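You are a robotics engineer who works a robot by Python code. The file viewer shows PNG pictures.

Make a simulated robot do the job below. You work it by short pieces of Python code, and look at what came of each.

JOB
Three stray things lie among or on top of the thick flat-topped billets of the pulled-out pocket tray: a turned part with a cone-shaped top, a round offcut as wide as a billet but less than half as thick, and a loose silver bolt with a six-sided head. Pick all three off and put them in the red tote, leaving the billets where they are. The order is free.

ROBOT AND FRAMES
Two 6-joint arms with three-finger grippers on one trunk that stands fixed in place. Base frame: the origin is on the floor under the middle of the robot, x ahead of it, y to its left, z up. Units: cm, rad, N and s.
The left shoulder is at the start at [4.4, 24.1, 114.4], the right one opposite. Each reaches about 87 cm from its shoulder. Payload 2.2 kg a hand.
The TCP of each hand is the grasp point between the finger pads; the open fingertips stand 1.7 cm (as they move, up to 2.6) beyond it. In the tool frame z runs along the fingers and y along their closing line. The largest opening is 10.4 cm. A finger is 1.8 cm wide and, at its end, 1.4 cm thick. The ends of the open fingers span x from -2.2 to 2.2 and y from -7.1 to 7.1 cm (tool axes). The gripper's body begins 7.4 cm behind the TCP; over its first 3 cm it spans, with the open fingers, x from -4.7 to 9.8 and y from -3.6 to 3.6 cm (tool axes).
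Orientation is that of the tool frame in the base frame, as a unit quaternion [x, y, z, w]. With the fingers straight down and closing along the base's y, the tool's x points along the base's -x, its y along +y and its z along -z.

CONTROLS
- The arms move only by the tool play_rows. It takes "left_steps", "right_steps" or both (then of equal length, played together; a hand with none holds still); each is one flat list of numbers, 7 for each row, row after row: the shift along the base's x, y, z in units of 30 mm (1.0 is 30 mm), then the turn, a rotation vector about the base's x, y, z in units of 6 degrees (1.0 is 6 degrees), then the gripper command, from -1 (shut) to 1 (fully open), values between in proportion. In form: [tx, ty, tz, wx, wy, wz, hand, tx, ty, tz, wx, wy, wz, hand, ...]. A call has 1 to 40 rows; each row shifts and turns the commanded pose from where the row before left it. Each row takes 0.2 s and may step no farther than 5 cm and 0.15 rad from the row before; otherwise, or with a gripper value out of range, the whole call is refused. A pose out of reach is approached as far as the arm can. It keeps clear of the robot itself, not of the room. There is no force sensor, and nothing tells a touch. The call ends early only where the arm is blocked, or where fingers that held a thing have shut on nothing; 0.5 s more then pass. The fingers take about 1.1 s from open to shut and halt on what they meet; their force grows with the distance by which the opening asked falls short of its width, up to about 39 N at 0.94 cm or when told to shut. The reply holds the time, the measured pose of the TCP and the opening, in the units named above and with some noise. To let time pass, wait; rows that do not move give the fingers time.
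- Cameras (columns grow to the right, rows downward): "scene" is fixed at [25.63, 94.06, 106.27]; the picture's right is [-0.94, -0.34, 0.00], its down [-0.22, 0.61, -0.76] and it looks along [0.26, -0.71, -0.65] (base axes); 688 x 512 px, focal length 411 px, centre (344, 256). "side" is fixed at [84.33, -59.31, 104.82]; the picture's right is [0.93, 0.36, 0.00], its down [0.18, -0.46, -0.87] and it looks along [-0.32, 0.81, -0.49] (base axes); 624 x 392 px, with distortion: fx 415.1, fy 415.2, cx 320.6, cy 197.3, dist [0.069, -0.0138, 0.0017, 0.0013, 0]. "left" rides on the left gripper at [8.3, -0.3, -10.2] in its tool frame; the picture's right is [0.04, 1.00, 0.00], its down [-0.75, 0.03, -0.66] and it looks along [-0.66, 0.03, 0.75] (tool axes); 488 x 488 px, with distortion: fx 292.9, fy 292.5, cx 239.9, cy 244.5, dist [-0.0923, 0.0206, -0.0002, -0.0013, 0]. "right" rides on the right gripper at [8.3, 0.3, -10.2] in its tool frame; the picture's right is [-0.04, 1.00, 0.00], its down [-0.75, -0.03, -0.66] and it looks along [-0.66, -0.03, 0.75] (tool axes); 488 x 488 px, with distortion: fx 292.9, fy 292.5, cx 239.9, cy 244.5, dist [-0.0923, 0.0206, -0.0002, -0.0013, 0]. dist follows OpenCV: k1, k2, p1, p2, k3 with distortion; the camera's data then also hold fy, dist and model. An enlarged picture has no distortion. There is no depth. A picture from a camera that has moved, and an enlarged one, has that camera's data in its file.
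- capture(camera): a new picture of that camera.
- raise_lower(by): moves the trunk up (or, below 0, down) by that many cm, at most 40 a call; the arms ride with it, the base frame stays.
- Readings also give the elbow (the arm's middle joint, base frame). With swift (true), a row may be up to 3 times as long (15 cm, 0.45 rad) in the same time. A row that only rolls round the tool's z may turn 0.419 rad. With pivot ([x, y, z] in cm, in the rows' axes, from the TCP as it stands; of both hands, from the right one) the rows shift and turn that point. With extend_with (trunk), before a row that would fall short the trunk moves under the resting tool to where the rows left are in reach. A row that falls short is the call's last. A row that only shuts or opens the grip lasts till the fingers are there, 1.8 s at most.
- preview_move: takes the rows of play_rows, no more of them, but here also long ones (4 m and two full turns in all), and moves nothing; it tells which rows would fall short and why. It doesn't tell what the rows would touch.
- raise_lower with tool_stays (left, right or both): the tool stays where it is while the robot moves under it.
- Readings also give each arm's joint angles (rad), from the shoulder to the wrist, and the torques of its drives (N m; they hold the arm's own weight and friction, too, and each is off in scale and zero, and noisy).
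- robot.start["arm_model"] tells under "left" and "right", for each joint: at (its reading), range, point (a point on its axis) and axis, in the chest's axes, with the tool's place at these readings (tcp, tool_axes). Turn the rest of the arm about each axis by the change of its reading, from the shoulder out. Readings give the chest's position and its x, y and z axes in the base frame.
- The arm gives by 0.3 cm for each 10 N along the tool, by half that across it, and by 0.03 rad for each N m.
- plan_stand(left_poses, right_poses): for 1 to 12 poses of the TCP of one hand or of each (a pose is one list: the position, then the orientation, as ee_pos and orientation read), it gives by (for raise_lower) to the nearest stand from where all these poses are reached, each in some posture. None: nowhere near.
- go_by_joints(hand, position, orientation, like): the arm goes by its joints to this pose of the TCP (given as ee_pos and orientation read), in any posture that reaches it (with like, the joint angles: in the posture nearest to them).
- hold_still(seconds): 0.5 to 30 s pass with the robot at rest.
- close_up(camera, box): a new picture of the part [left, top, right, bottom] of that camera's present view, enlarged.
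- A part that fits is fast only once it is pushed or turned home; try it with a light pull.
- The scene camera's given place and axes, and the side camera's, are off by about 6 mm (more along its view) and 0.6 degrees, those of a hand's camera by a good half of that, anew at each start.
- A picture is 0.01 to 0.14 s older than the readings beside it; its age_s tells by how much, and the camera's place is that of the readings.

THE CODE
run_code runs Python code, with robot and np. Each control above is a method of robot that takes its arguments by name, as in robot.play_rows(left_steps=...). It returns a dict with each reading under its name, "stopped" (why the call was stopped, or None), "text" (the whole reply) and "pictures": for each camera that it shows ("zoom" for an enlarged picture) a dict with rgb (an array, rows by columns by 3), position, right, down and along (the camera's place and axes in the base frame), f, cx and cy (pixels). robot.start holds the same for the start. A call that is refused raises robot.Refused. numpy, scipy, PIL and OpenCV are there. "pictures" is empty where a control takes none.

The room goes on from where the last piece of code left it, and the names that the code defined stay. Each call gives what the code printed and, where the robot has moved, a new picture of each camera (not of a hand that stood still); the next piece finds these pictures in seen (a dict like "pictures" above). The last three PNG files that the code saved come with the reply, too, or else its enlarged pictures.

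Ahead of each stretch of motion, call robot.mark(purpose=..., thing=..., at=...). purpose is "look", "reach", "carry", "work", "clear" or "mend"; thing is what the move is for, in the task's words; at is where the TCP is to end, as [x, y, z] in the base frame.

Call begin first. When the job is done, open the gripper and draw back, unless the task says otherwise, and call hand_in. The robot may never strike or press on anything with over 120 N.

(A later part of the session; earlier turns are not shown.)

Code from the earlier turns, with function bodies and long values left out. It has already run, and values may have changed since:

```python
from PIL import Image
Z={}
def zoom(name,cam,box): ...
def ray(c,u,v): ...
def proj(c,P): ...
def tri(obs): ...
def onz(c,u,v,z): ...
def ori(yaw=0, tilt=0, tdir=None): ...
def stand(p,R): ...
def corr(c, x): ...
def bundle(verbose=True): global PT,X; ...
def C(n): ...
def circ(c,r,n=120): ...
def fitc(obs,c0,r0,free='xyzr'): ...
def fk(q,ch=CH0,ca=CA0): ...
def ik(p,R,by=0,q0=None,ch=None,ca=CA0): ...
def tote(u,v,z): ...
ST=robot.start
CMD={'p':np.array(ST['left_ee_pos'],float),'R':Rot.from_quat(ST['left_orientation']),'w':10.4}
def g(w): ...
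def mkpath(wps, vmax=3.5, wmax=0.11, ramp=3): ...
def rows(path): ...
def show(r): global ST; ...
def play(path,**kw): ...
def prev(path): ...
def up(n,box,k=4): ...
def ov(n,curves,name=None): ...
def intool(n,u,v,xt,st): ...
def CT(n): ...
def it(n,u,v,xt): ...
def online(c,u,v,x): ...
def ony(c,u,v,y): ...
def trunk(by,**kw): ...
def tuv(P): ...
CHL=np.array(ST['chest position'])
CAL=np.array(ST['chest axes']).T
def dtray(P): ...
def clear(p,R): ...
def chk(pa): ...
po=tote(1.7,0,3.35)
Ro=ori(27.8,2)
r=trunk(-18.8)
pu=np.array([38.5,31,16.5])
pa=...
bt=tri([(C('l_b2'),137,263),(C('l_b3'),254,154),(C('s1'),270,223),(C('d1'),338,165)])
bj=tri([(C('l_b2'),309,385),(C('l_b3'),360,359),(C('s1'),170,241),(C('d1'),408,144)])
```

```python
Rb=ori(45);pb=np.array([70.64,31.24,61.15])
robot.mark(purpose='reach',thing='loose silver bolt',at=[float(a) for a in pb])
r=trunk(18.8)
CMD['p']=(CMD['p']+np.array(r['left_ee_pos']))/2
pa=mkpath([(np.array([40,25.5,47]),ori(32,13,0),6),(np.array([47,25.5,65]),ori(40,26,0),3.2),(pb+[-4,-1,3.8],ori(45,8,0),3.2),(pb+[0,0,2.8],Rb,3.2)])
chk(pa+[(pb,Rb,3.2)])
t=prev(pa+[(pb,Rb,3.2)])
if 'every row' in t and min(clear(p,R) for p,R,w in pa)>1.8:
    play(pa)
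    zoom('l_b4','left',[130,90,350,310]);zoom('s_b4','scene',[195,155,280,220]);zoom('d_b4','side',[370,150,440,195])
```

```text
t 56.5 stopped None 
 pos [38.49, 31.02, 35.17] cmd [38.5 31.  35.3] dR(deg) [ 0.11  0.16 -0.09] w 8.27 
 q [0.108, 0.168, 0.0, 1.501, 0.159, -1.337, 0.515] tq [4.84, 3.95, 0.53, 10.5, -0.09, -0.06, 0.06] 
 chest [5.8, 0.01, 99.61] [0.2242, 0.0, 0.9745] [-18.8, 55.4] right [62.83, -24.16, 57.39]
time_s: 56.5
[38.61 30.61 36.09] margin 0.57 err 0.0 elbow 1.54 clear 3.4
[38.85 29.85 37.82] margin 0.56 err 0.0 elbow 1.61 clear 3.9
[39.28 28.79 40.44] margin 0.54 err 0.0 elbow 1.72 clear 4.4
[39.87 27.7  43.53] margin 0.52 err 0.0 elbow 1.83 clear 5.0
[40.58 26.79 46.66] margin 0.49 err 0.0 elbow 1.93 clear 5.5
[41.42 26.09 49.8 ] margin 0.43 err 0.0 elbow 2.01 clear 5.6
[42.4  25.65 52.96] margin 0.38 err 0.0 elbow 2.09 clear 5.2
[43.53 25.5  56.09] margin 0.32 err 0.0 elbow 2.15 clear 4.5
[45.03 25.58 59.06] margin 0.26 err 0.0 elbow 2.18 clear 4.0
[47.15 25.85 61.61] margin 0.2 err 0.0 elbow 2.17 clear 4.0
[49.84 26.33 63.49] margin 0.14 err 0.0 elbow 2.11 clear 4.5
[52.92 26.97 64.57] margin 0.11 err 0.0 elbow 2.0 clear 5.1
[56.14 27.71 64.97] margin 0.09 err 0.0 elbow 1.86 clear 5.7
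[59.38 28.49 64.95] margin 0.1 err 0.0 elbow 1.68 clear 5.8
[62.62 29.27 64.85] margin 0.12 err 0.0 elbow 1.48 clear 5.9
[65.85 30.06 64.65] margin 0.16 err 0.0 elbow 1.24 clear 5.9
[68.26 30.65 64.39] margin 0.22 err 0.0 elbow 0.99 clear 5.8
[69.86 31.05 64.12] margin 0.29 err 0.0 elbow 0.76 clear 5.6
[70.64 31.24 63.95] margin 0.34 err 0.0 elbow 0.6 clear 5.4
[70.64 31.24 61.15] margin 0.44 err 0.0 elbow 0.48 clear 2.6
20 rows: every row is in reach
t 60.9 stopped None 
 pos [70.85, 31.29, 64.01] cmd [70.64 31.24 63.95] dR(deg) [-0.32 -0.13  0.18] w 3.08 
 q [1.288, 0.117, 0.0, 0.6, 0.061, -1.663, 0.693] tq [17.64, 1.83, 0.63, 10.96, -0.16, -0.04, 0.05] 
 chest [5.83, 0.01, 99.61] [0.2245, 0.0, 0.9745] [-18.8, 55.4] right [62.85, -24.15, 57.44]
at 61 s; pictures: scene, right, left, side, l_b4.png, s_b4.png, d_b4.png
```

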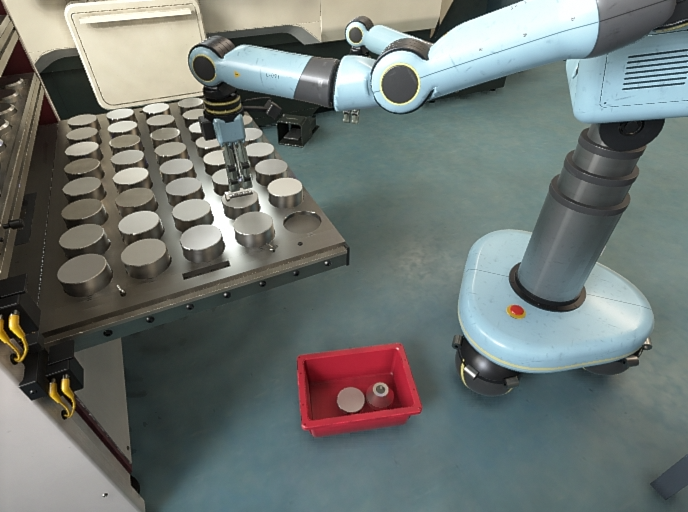

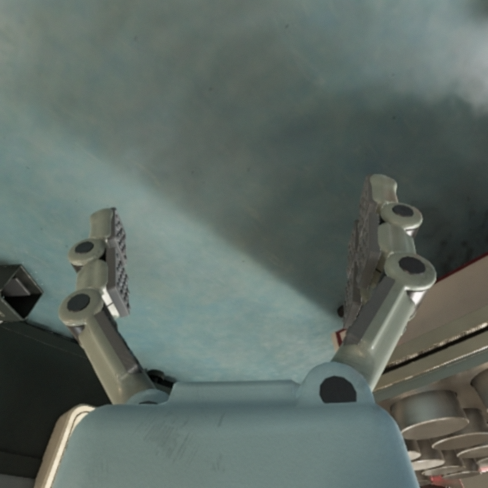

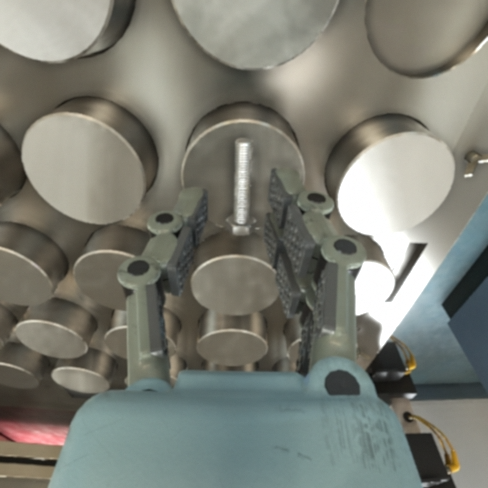

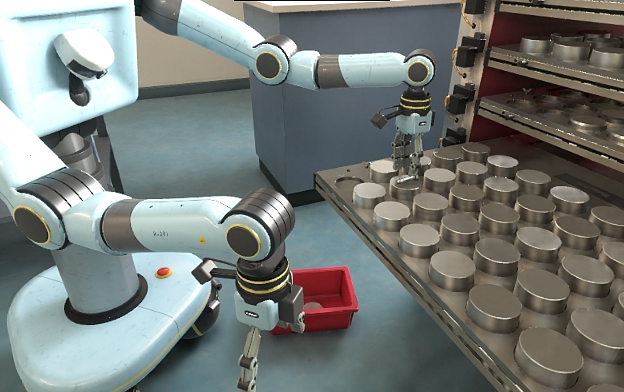

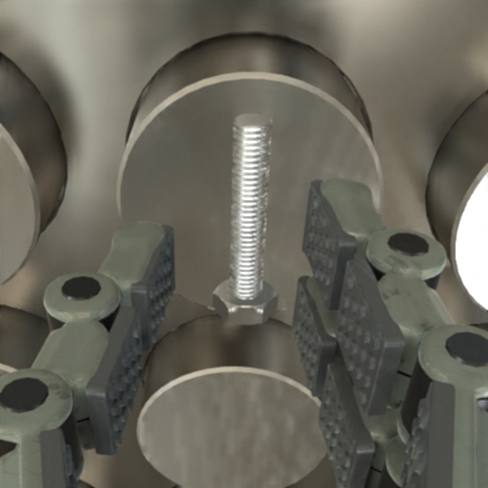

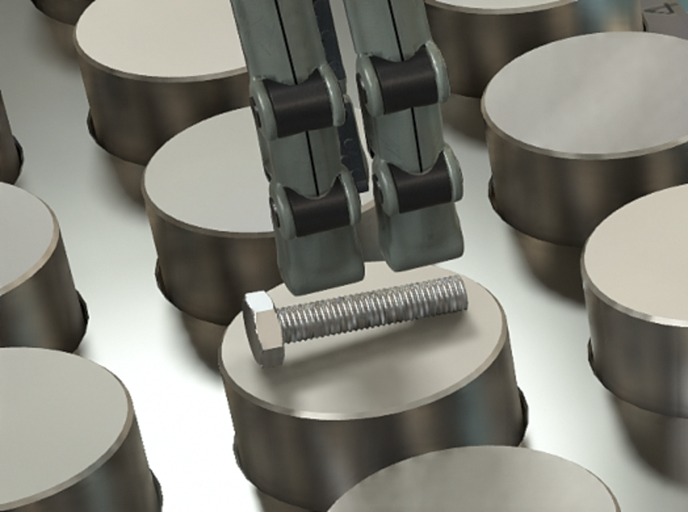

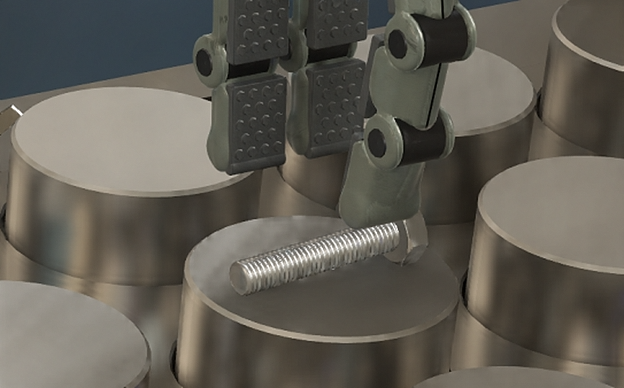

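```python
p2=tri([(C('l_b4'),408,243),(C('d_b4'),203,62)]);p1=tri([(C('l_b4'),81,287),(C('d_b4'),376,143)]);print(p2,p1)
t2=tri([(C('l_b4'),315,180),(C('d_b4'),229,174)]);t3=tri([(C('l_b4'),303,277),(C('d_b4'),309,158)]);print('pad tips',t2,t3)
bt2=tri([(C('l_b4'),252,121),(C('d_b4'),239,277)]);print('bolt tip',bt2)
print('B2',fitc([('l_b4',[(117,195),(383,195),(250,72)]),('d_b4',[(184,272),(330,341),(460,285)])],[70.8,31.5,58],3.8))
e=np.array([.7071,.7071,0]);n=np.array([-.7071,.7071,0])
cen=(p2[0]+2.2*e+p1[0]+.95*e)/2;print('centre',cen,'along from tip',(cen-bt2[0])@e,'across',(cen-bt2[0])@n)
print('head across',(onz(C('l_b4'),245,298,58.98)-cen)@n,(onz(C('l_b4'),245,298,58.98)-cen)@e)
for uv,xt in [((315,180),2.2),((335,178),2.1),((360,183),2.0),((168,225),.95),((150,221),.85),((124,223),.75)]: print(uv,it('l_b4',*uv,xt))
print(it('l_b4',408,243,2.33),Z['l_b4']['position'])
```

```text
(array([67.07, 31.74, 64.02]), [0.14, 0.14]) (array([72.41, 28.27, 64.04]), [0.1, 0.1])
pad tips (array([68.24, 30.84, 61.21]), [0.13, 0.13]) (array([70.08, 32.68, 61.22]), [0.12, 0.12])
bolt tip (array([69.01, 29.65, 58.72]), [0.13, 0.13])
B2 ({'x': 70.92, 'y': 31.68, 'z': 58.05, 'r': 3.75}, array([ 0.05, -0.04, -0.14,  0.14,  0.01, -0.02]))
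centre [70.85 31.12 64.03] along from tip 2.3421732914999898 across -0.26516249999999003
head across 0.2969156067711028 3.071962695744653
(315, 180) [2.2  1.4  2.34]
(335, 178) [2.1  1.89 2.68]
(360, 183) [2.   2.46 2.7 ]
(168, 225) [ 0.95 -1.79  2.37]
(150, 221) [ 0.85 -2.24  2.69]
(124, 223) [ 0.75 -2.85  2.73]
[ 2.33  2.85 -0.33] [65.13 25.18 74.18]
at 61 s; pictures: none, as the robot has not moved
```

```python
pb=CMD['p']+0.27*n+0.03*e+[0,0,-2.65]
robot.mark(purpose='reach',thing='loose silver bolt',at=[float(a) for a in pb.round(2)])
play(mkpath([(pb+[0,0,1.6],Rb,3.2),(pb,Rb,3.2)],vmax=1.3,ramp=2))
zoom('l_b5','left',[130,120,350,340]);zoom('d_b5','side',[370,150,440,195])
print(Z['l_b5']['position']-Z['l_b4']['position'])
play([(pb,Rb,0),(pb,Rb,0)])
zoom('l_b6','left',[130,120,350,340]);zoom('s_b6','scene',[195,155,280,220]);zoom('d_b6','side',[370,150,440,195])
```

```text
t 62.0 stopped None 
 pos [70.53, 31.5, 61.42] cmd [70.47 31.45 61.3 ] dR(deg) [-0.17 -0.19  0.18] w 3.08 
 q [1.271, 0.115, 0.0, 0.557, 0.063, -1.6, 0.691] tq [17.57, 1.15, 0.08, 11.16, -0.07, -0.09, 0.07] 
 chest [5.84, 0.01, 99.61] [0.2245, 0.0, 0.9745] [-18.8, 55.4] right [62.88, -24.17, 57.33]
[-0.36  0.11 -2.66]
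t 63.2 stopped None 
 pos [70.57, 31.26, 61.4] cmd [70.47 31.45 61.3 ] dR(deg) [-0.17 -0.19  0.18] w 1.07 
 q [1.274, 0.115, 0.0, 0.546, 0.061, -1.593, 0.691] tq [18.15, 1.48, 0.41, 11.35, -0.09, -0.03, 0.01] 
 chest [5.84, 0.01, 99.61] [0.2245, 0.0, 0.9745] [-18.8, 55.4] right [62.88, -24.16, 57.33]
at 63 s; pictures: scene, left, side, l_b6.png, s_b6.png, d_b6.png
```

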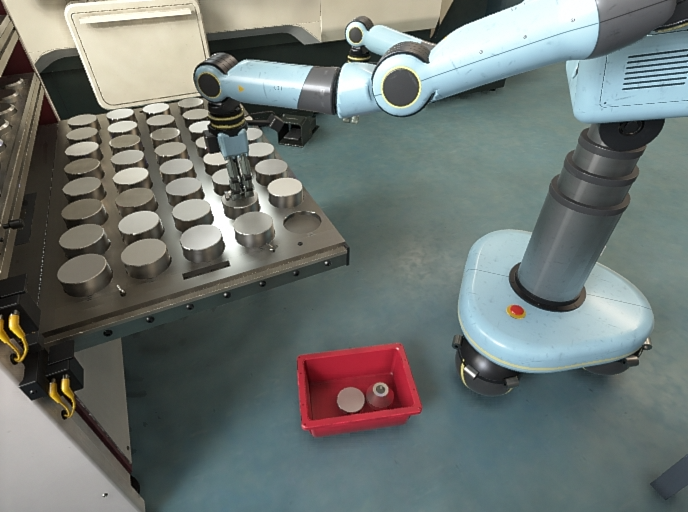

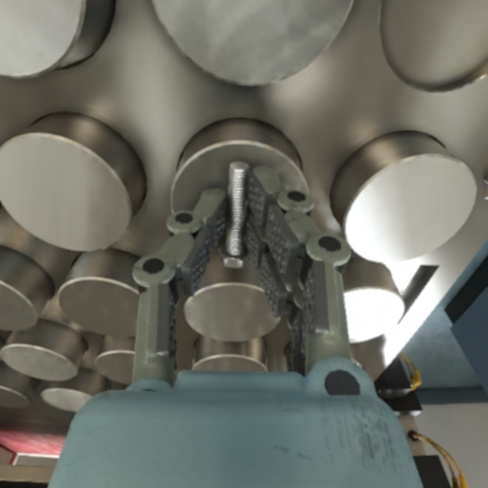

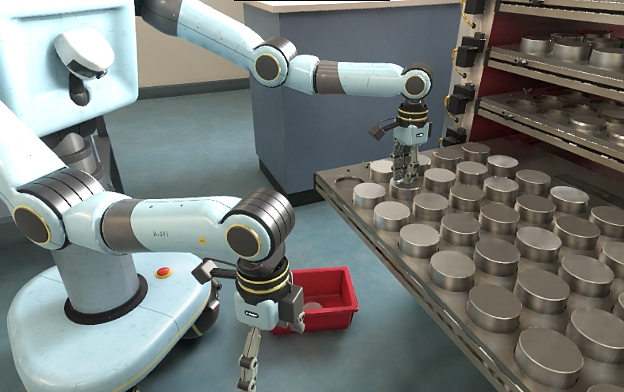

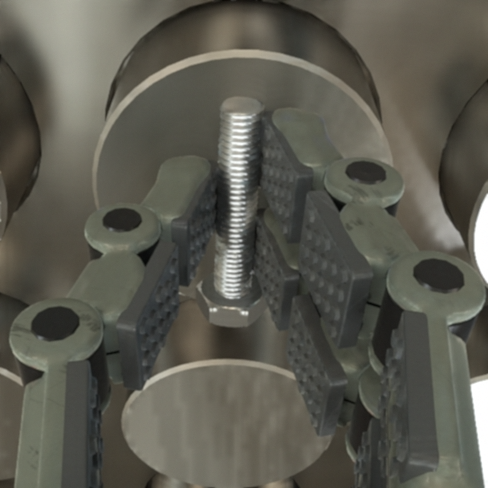

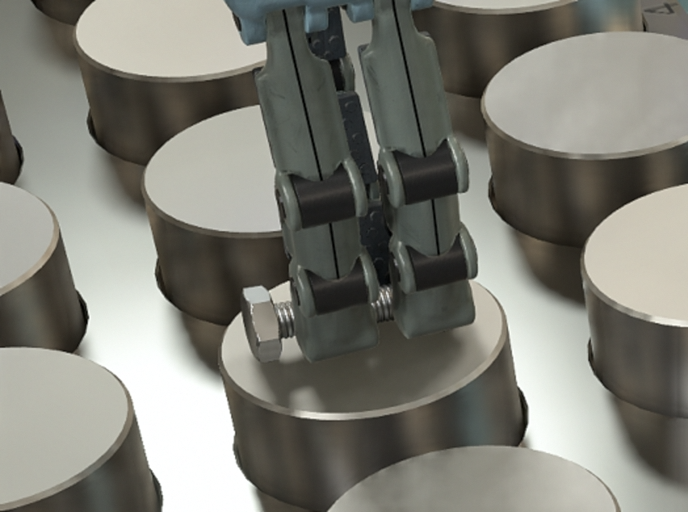

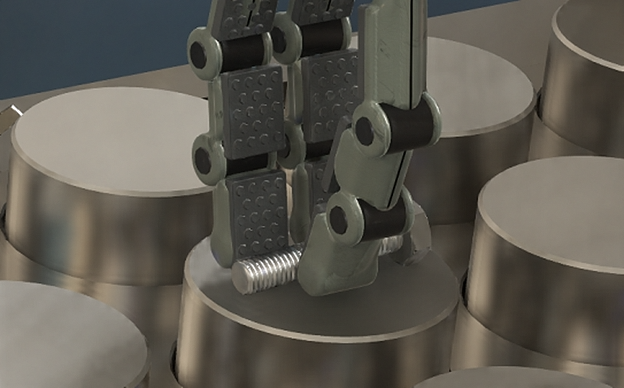

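```python
for u,v,t in [(7.4,3,6),(7.4,3,8),(7.4,3,10),(7.4,3,12)]:
    z=0.35+3.1+2.3*np.sin(np.radians(t));p=tote(u-2.5*np.sin(np.radians(t)),v,z);print(u,v,t,p,*ik(p,ori(27.8,t),ch=CHL,ca=CAL))
pp=tote(7.4-.35,3,3.8);Rp=ori(27.8,8)
robot.mark(purpose='carry',thing='loose silver bolt',at=[float(a) for a in pp.round(1)])
play([(pb+[0,0,d],Rb,0) for d in (0.2,0.6,1.1,1.5,1.7)])
zoom('l_b7','left',[130,120,350,340]);zoom('d_b7','side',[370,150,440,195])
```

```text
7.4 3 6 [47.46 42.51  3.69] [ 0.79  0.27  0.    0.44  0.35 -0.68  0.15] 0.0 0.41 [26.7 33.4 49.1]
7.4 3 8 [47.38 42.47  3.77] [ 0.74  0.27  0.    0.53  0.33 -0.68  0.19] 0.0 0.5 [25.  33.3 48.5]
7.4 3 10 [47.3  42.43  3.85] [ 0.69  0.27  0.    0.6   0.31 -0.67  0.22] 0.0 0.56 [23.7 33.2 48.1]
7.4 3 12 [47.23 42.39  3.93] [ 0.66  0.27  0.    0.65  0.29 -0.65  0.25] 0.0 0.61 [22.6 33.2 47.7]
t 64.5 stopped None 
 pos [70.53, 31.33, 63.0] cmd [70.47 31.45 63.  ] dR(deg) [-0.17 -0.19  0.28] w 1.07 
 q [1.269, 0.119, 0.0, 0.611, 0.065, -1.653, 0.693] tq [18.21, 0.98, 0.42, 10.59, -0.15, -0.04, 0.06] 
 chest [5.83, 0.01, 99.62] [0.2244, 0.0, 0.9745] [-18.8, 55.4] right [62.88, -24.16, 57.33]
at 65 s; pictures: scene, left, side, l_b7.png, d_b7.png
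```

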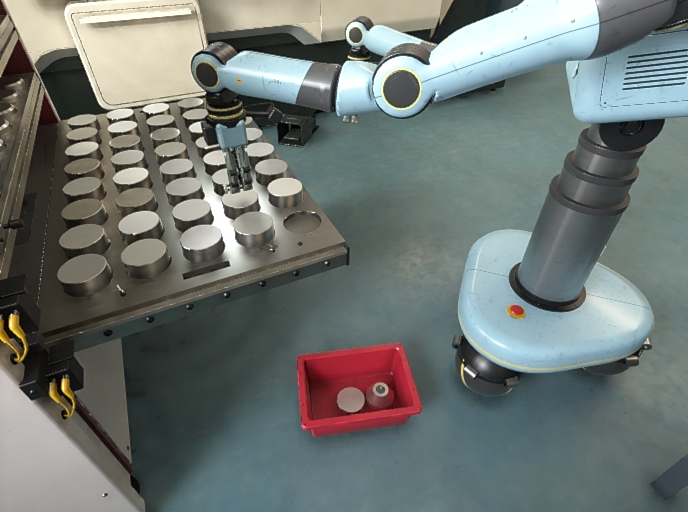

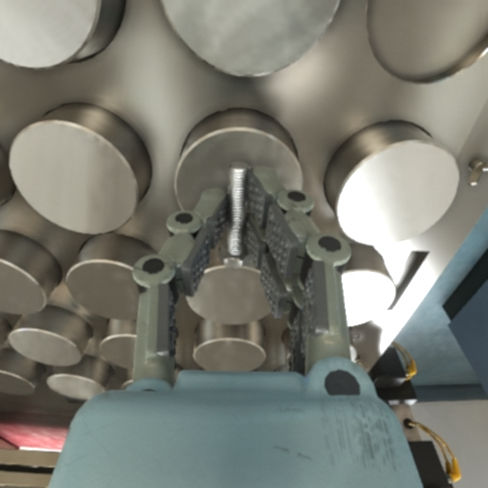

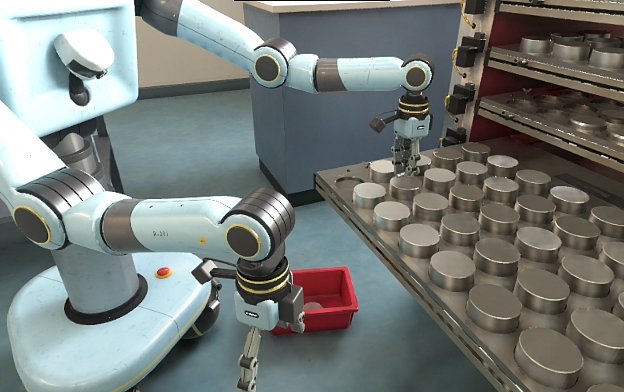

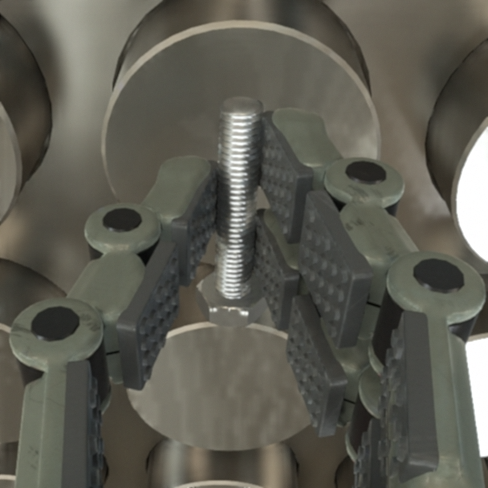

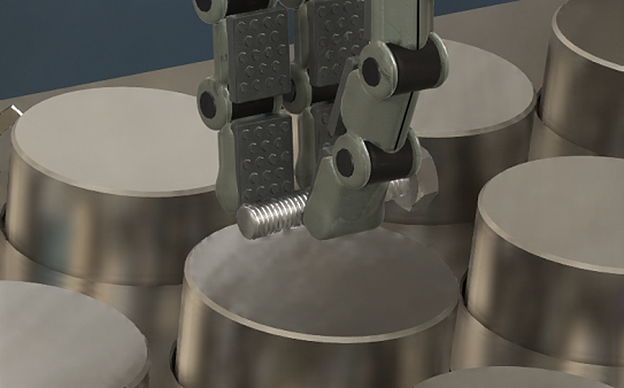

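```python
pa=mkpath([(pb+[-2.5,-.7,3.5],ori(44,6,0),0),(np.array([46.5,25.5,64]),ori(36,26,0),0),(np.array([40,25.5,47.5]),ori(30,13,0),0),(np.array([38.5,31,35.5]),ori(28,4,10),0)],vmax=2.8,ramp=4)
print(min(clear(p,R) for p,R,w in pa))
if 'every row' in prev(pa):
    r=play(pa)
    if r['stopped'] is None and r['left_width']>.8:
        r=trunk(-18.8)
zoom('l_b8','left',[130,120,350,340])
```

```text
3.3
23 rows: every row is in reach
t 69.4 stopped None 
 pos [38.46, 30.82, 35.53] cmd [38.5 31.  35.5] dR(deg) [-0.29 -0.09  0.37] w 1.07 
 q [0.091, 0.171, 0.0, 1.529, 0.164, -1.321, 0.487] tq [4.63, 4.98, 0.43, 10.97, -0.13, 0.12, 0.01] 
 chest [5.82, 0.02, 99.61] [0.2243, 0.0001, 0.9745] [-18.8, 55.4] right [62.89, -24.15, 57.3]
t 72.3 stopped None 
 pos [38.54, 30.92, 16.78] cmd [38.5 31.  16.7] dR(deg) [-0.27 -0.09 -0.22] w 1.07 
 q [0.175, 0.199, 0.0, 1.7, 0.183, -1.309, 0.513] tq [2.74, 3.61, 0.65, 10.24, -0.13, 0.16, -0.04] 
 chest [12.4, 0.15, 80.71] [0.4734, 0.0, 0.8809] [0.0, 74.2] right [62.81, -24.1, 38.51]
time_s: 72.3
at 72 s; pictures: scene, right, left, side, l_b8.png
```

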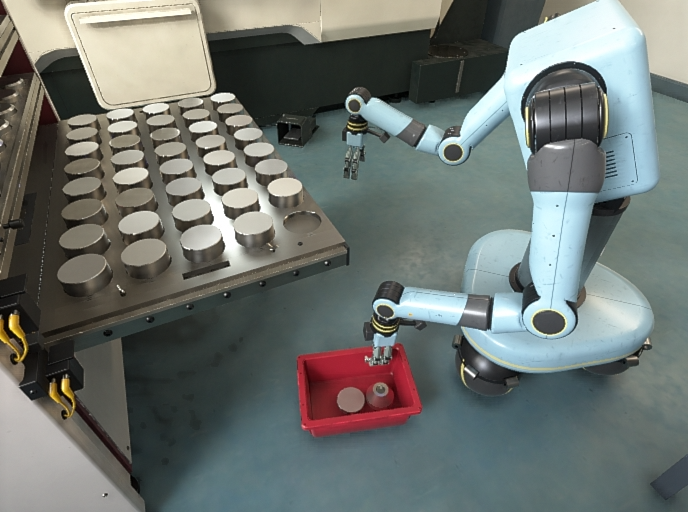

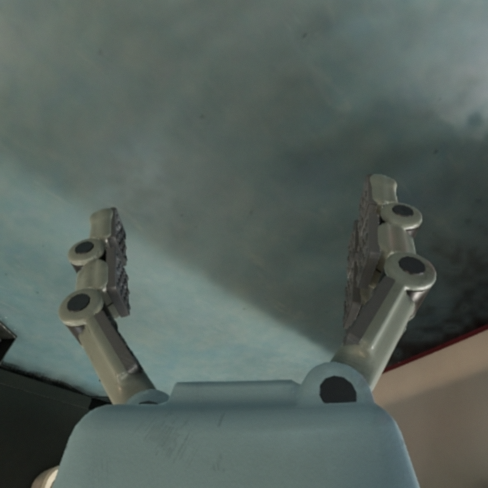

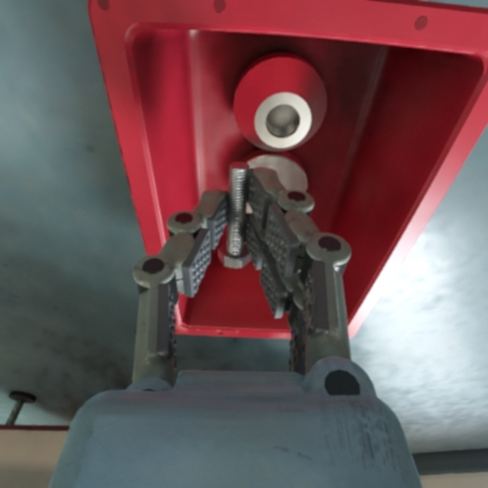

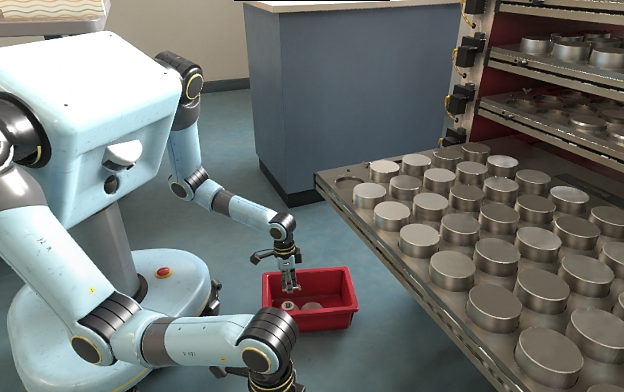

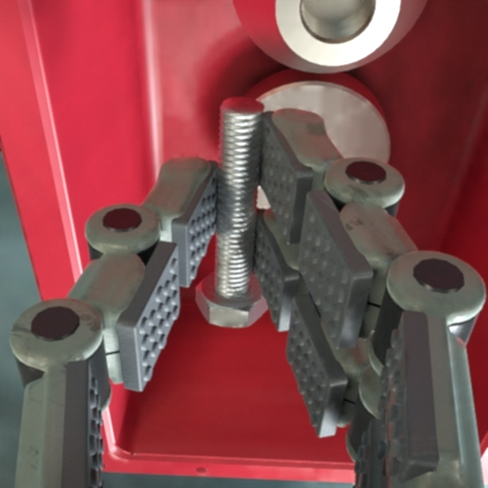

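```python
Rp=ori(27.8,6.5);pp=tote(7.65-.3,3,3.7)
robot.mark(purpose='carry',thing='loose silver bolt',at=[float(a) for a in pp.round(1)])
CMD['p']=(CMD['p']+np.array(ST['left_ee_pos']))/2
pa=mkpath([(tote(6.5,2.6,15.5),Rp,0),(pp+[0,0,6],Rp,0),(pp,Rp,0)],vmax=2.3,ramp=4)
print(min(clear(p,R) for p,R,w in pa))
if 'every row' in prev(pa): play(pa)
print(tuv(np.array(ST['left_ee_pos'])))
zoom('l_b9','left',[90,60,390,360]);zoom('s_b9','scene',[290,345,410,435])
```

```text
6.5
15 rows: every row is in reach
t 75.6 stopped None 
 pos [47.52, 42.51, 3.67] cmd [47.64 42.61  3.7 ] dR(deg) [0.1  0.26 0.03] w 1.07 
 q [0.785, 0.272, 0.0, 0.452, 0.342, -0.681, 0.161] tq [8.11, 8.23, 0.64, 6.75, -0.22, 0.15, 0.07] 
 chest [12.41, 0.16, 80.7] [0.4736, 0.0001, 0.8808] [0.0, 74.2] right [62.84, -24.07, 38.63]
[7.2  2.97 3.67]
at 76 s; pictures: scene, left, side, l_b9.png, s_b9.png
```

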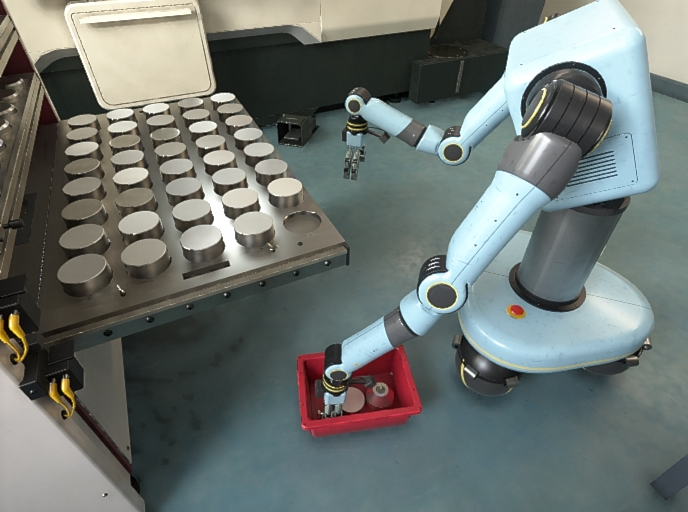

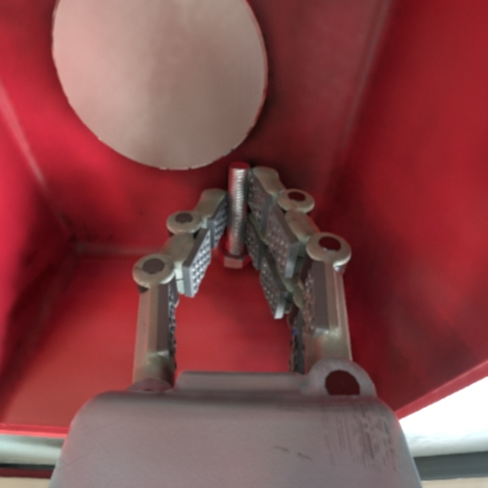

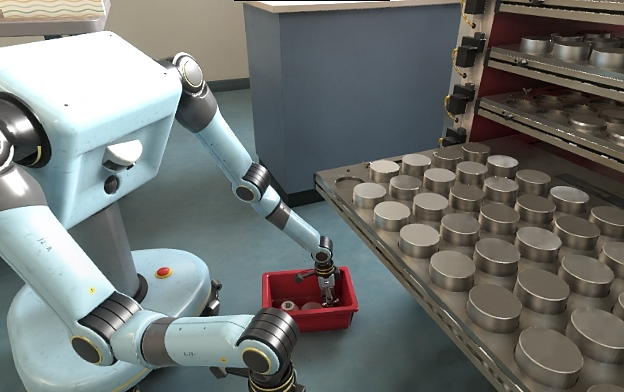

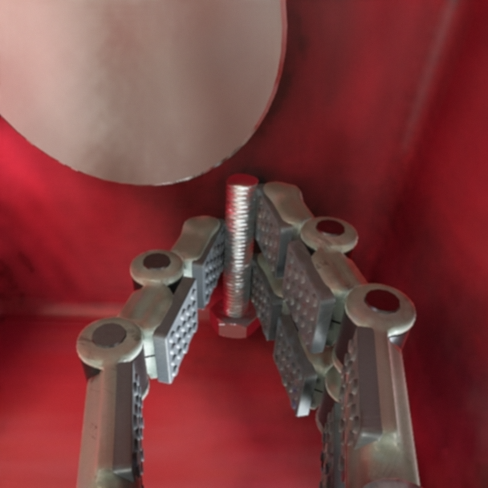

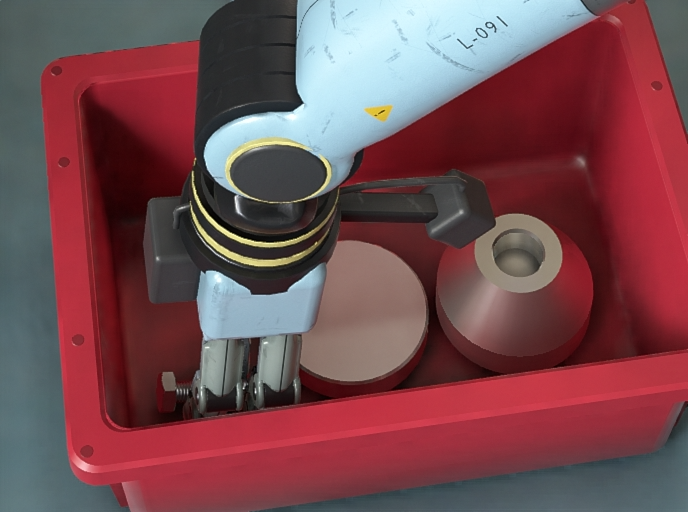

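```python
pe=np.array([37,33,27.])
robot.mark(purpose='clear',thing='loose silver bolt',at=[float(a) for a in pe])
pa=[(CMD['p'],CMD['R'],3.0)]+[(p,R,3.0 if p[2]<16 else 10.4) for p,R,w in mkpath([(pp+[0,0,7],Rp,3),(tote(4,1.5,18),Rp,3),(pe,Rp,3)],vmax=3,ramp=3)]
print(min(clear(p,R) for p,R,w in pa))
if 'every row' in prev(pa): play(pa)
zoom('s_end','scene',[40,80,360,320]);zoom('s_tote2','scene',[285,330,435,445]);zoom('l_end','left',[90,0,390,300])
Image.fromarray(np.vstack([np.hstack([Z['s0']['rgb'],Z['s_end']['rgb']]),np.hstack([Z['s_tote']['rgb'],Z['s_tote2']['rgb']])])).save('cmp.png')
```

```text
2.3
14 rows: every row is in reach
t 79.3 stopped None 
 pos [36.74, 33.06, 26.99] cmd [37. 33. 27.] dR(deg) [-0.16 -0.15  0.12] w 10.36 
 q [0.052, 0.375, 0.0, 2.082, 0.271, -1.518, 0.67] tq [1.93, 6.54, 0.92, 10.17, -0.13, 0.12, 0.05] 
 chest [12.4, 0.16, 80.7] [0.4734, 0.0001, 0.8809] [0.0, 74.2] right [62.83, -24.07, 38.63]
at 79 s; pictures: scene, left, side, s_tote2.png, l_end.png, cmp.png
```

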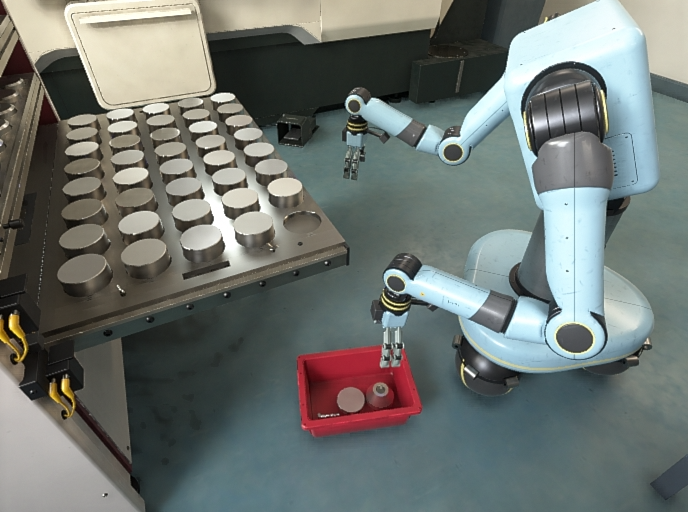

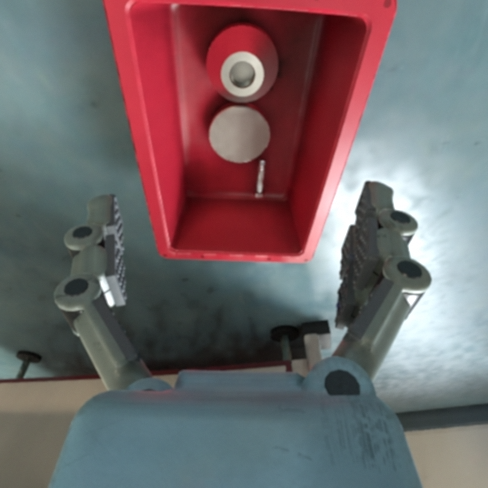

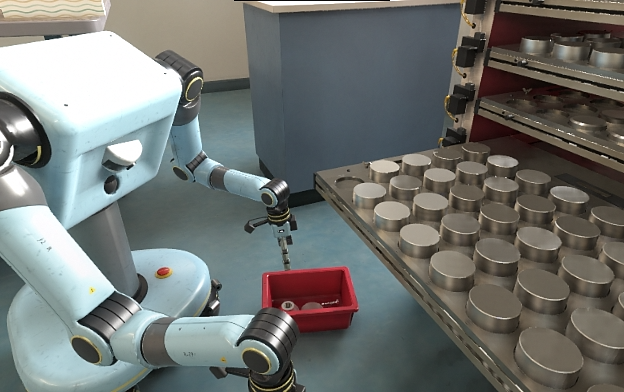

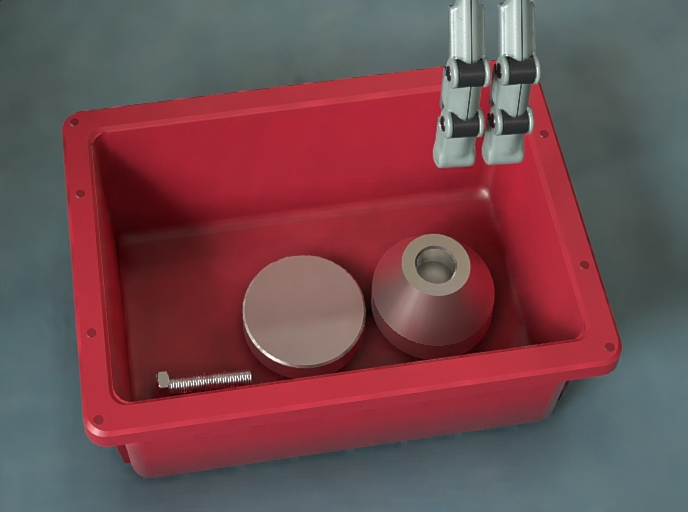

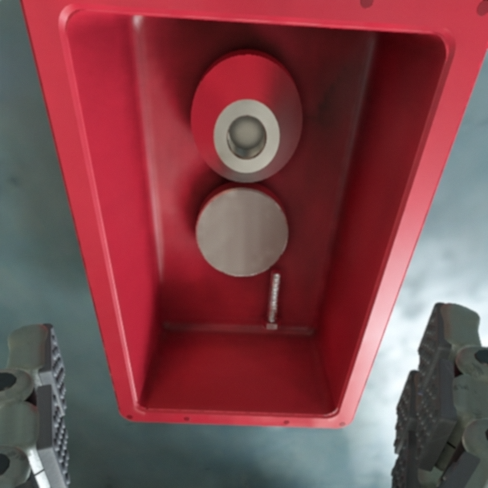

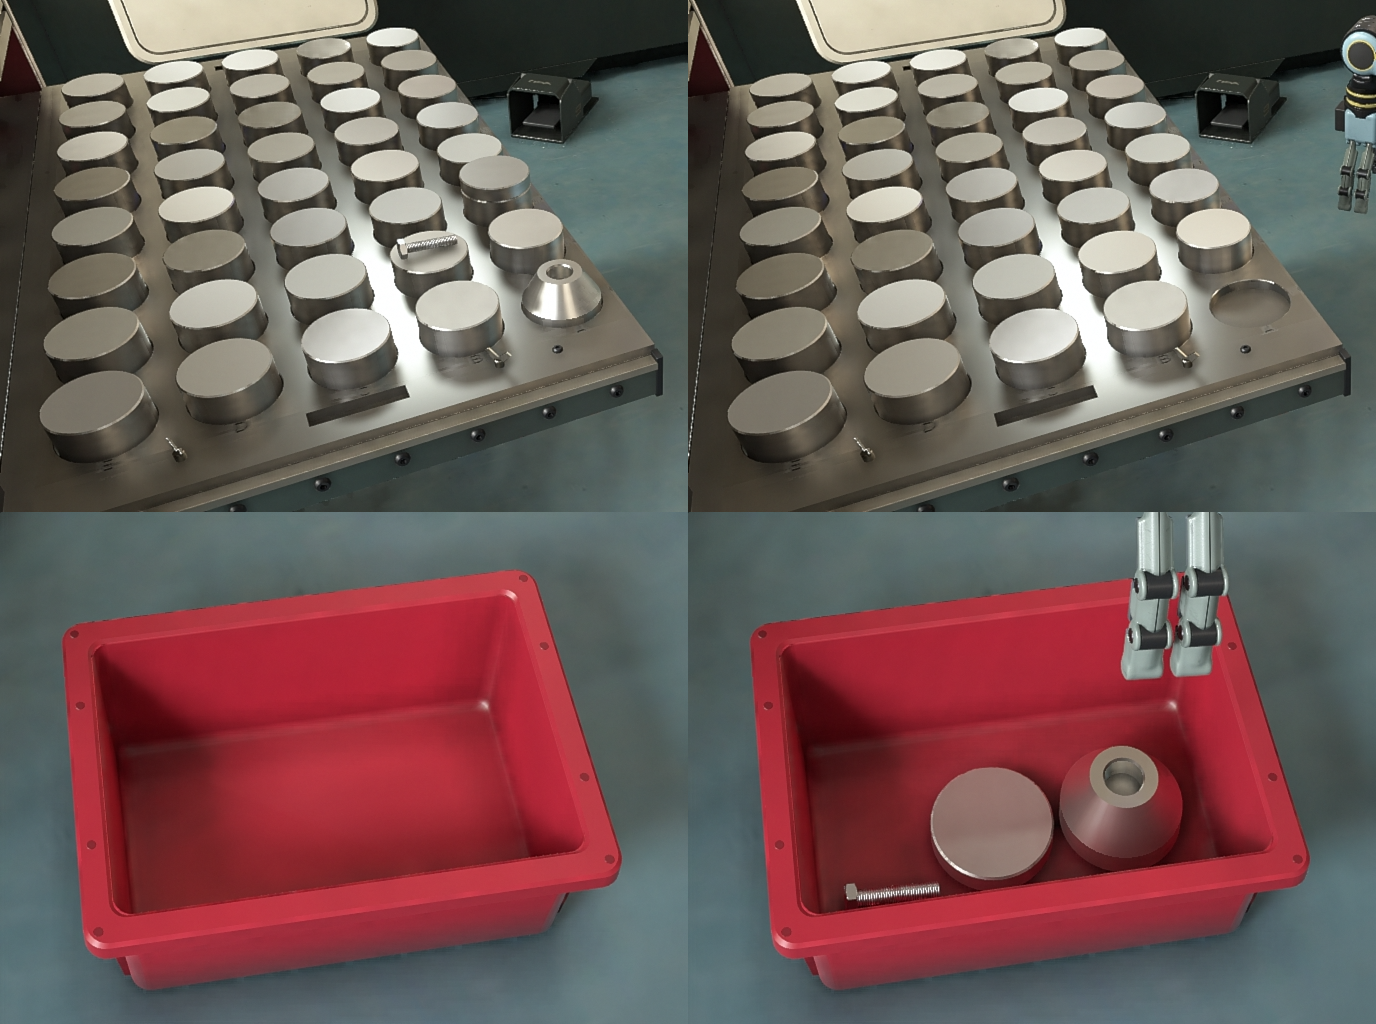

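Request:
hand_in()

```text
Handed in.
```

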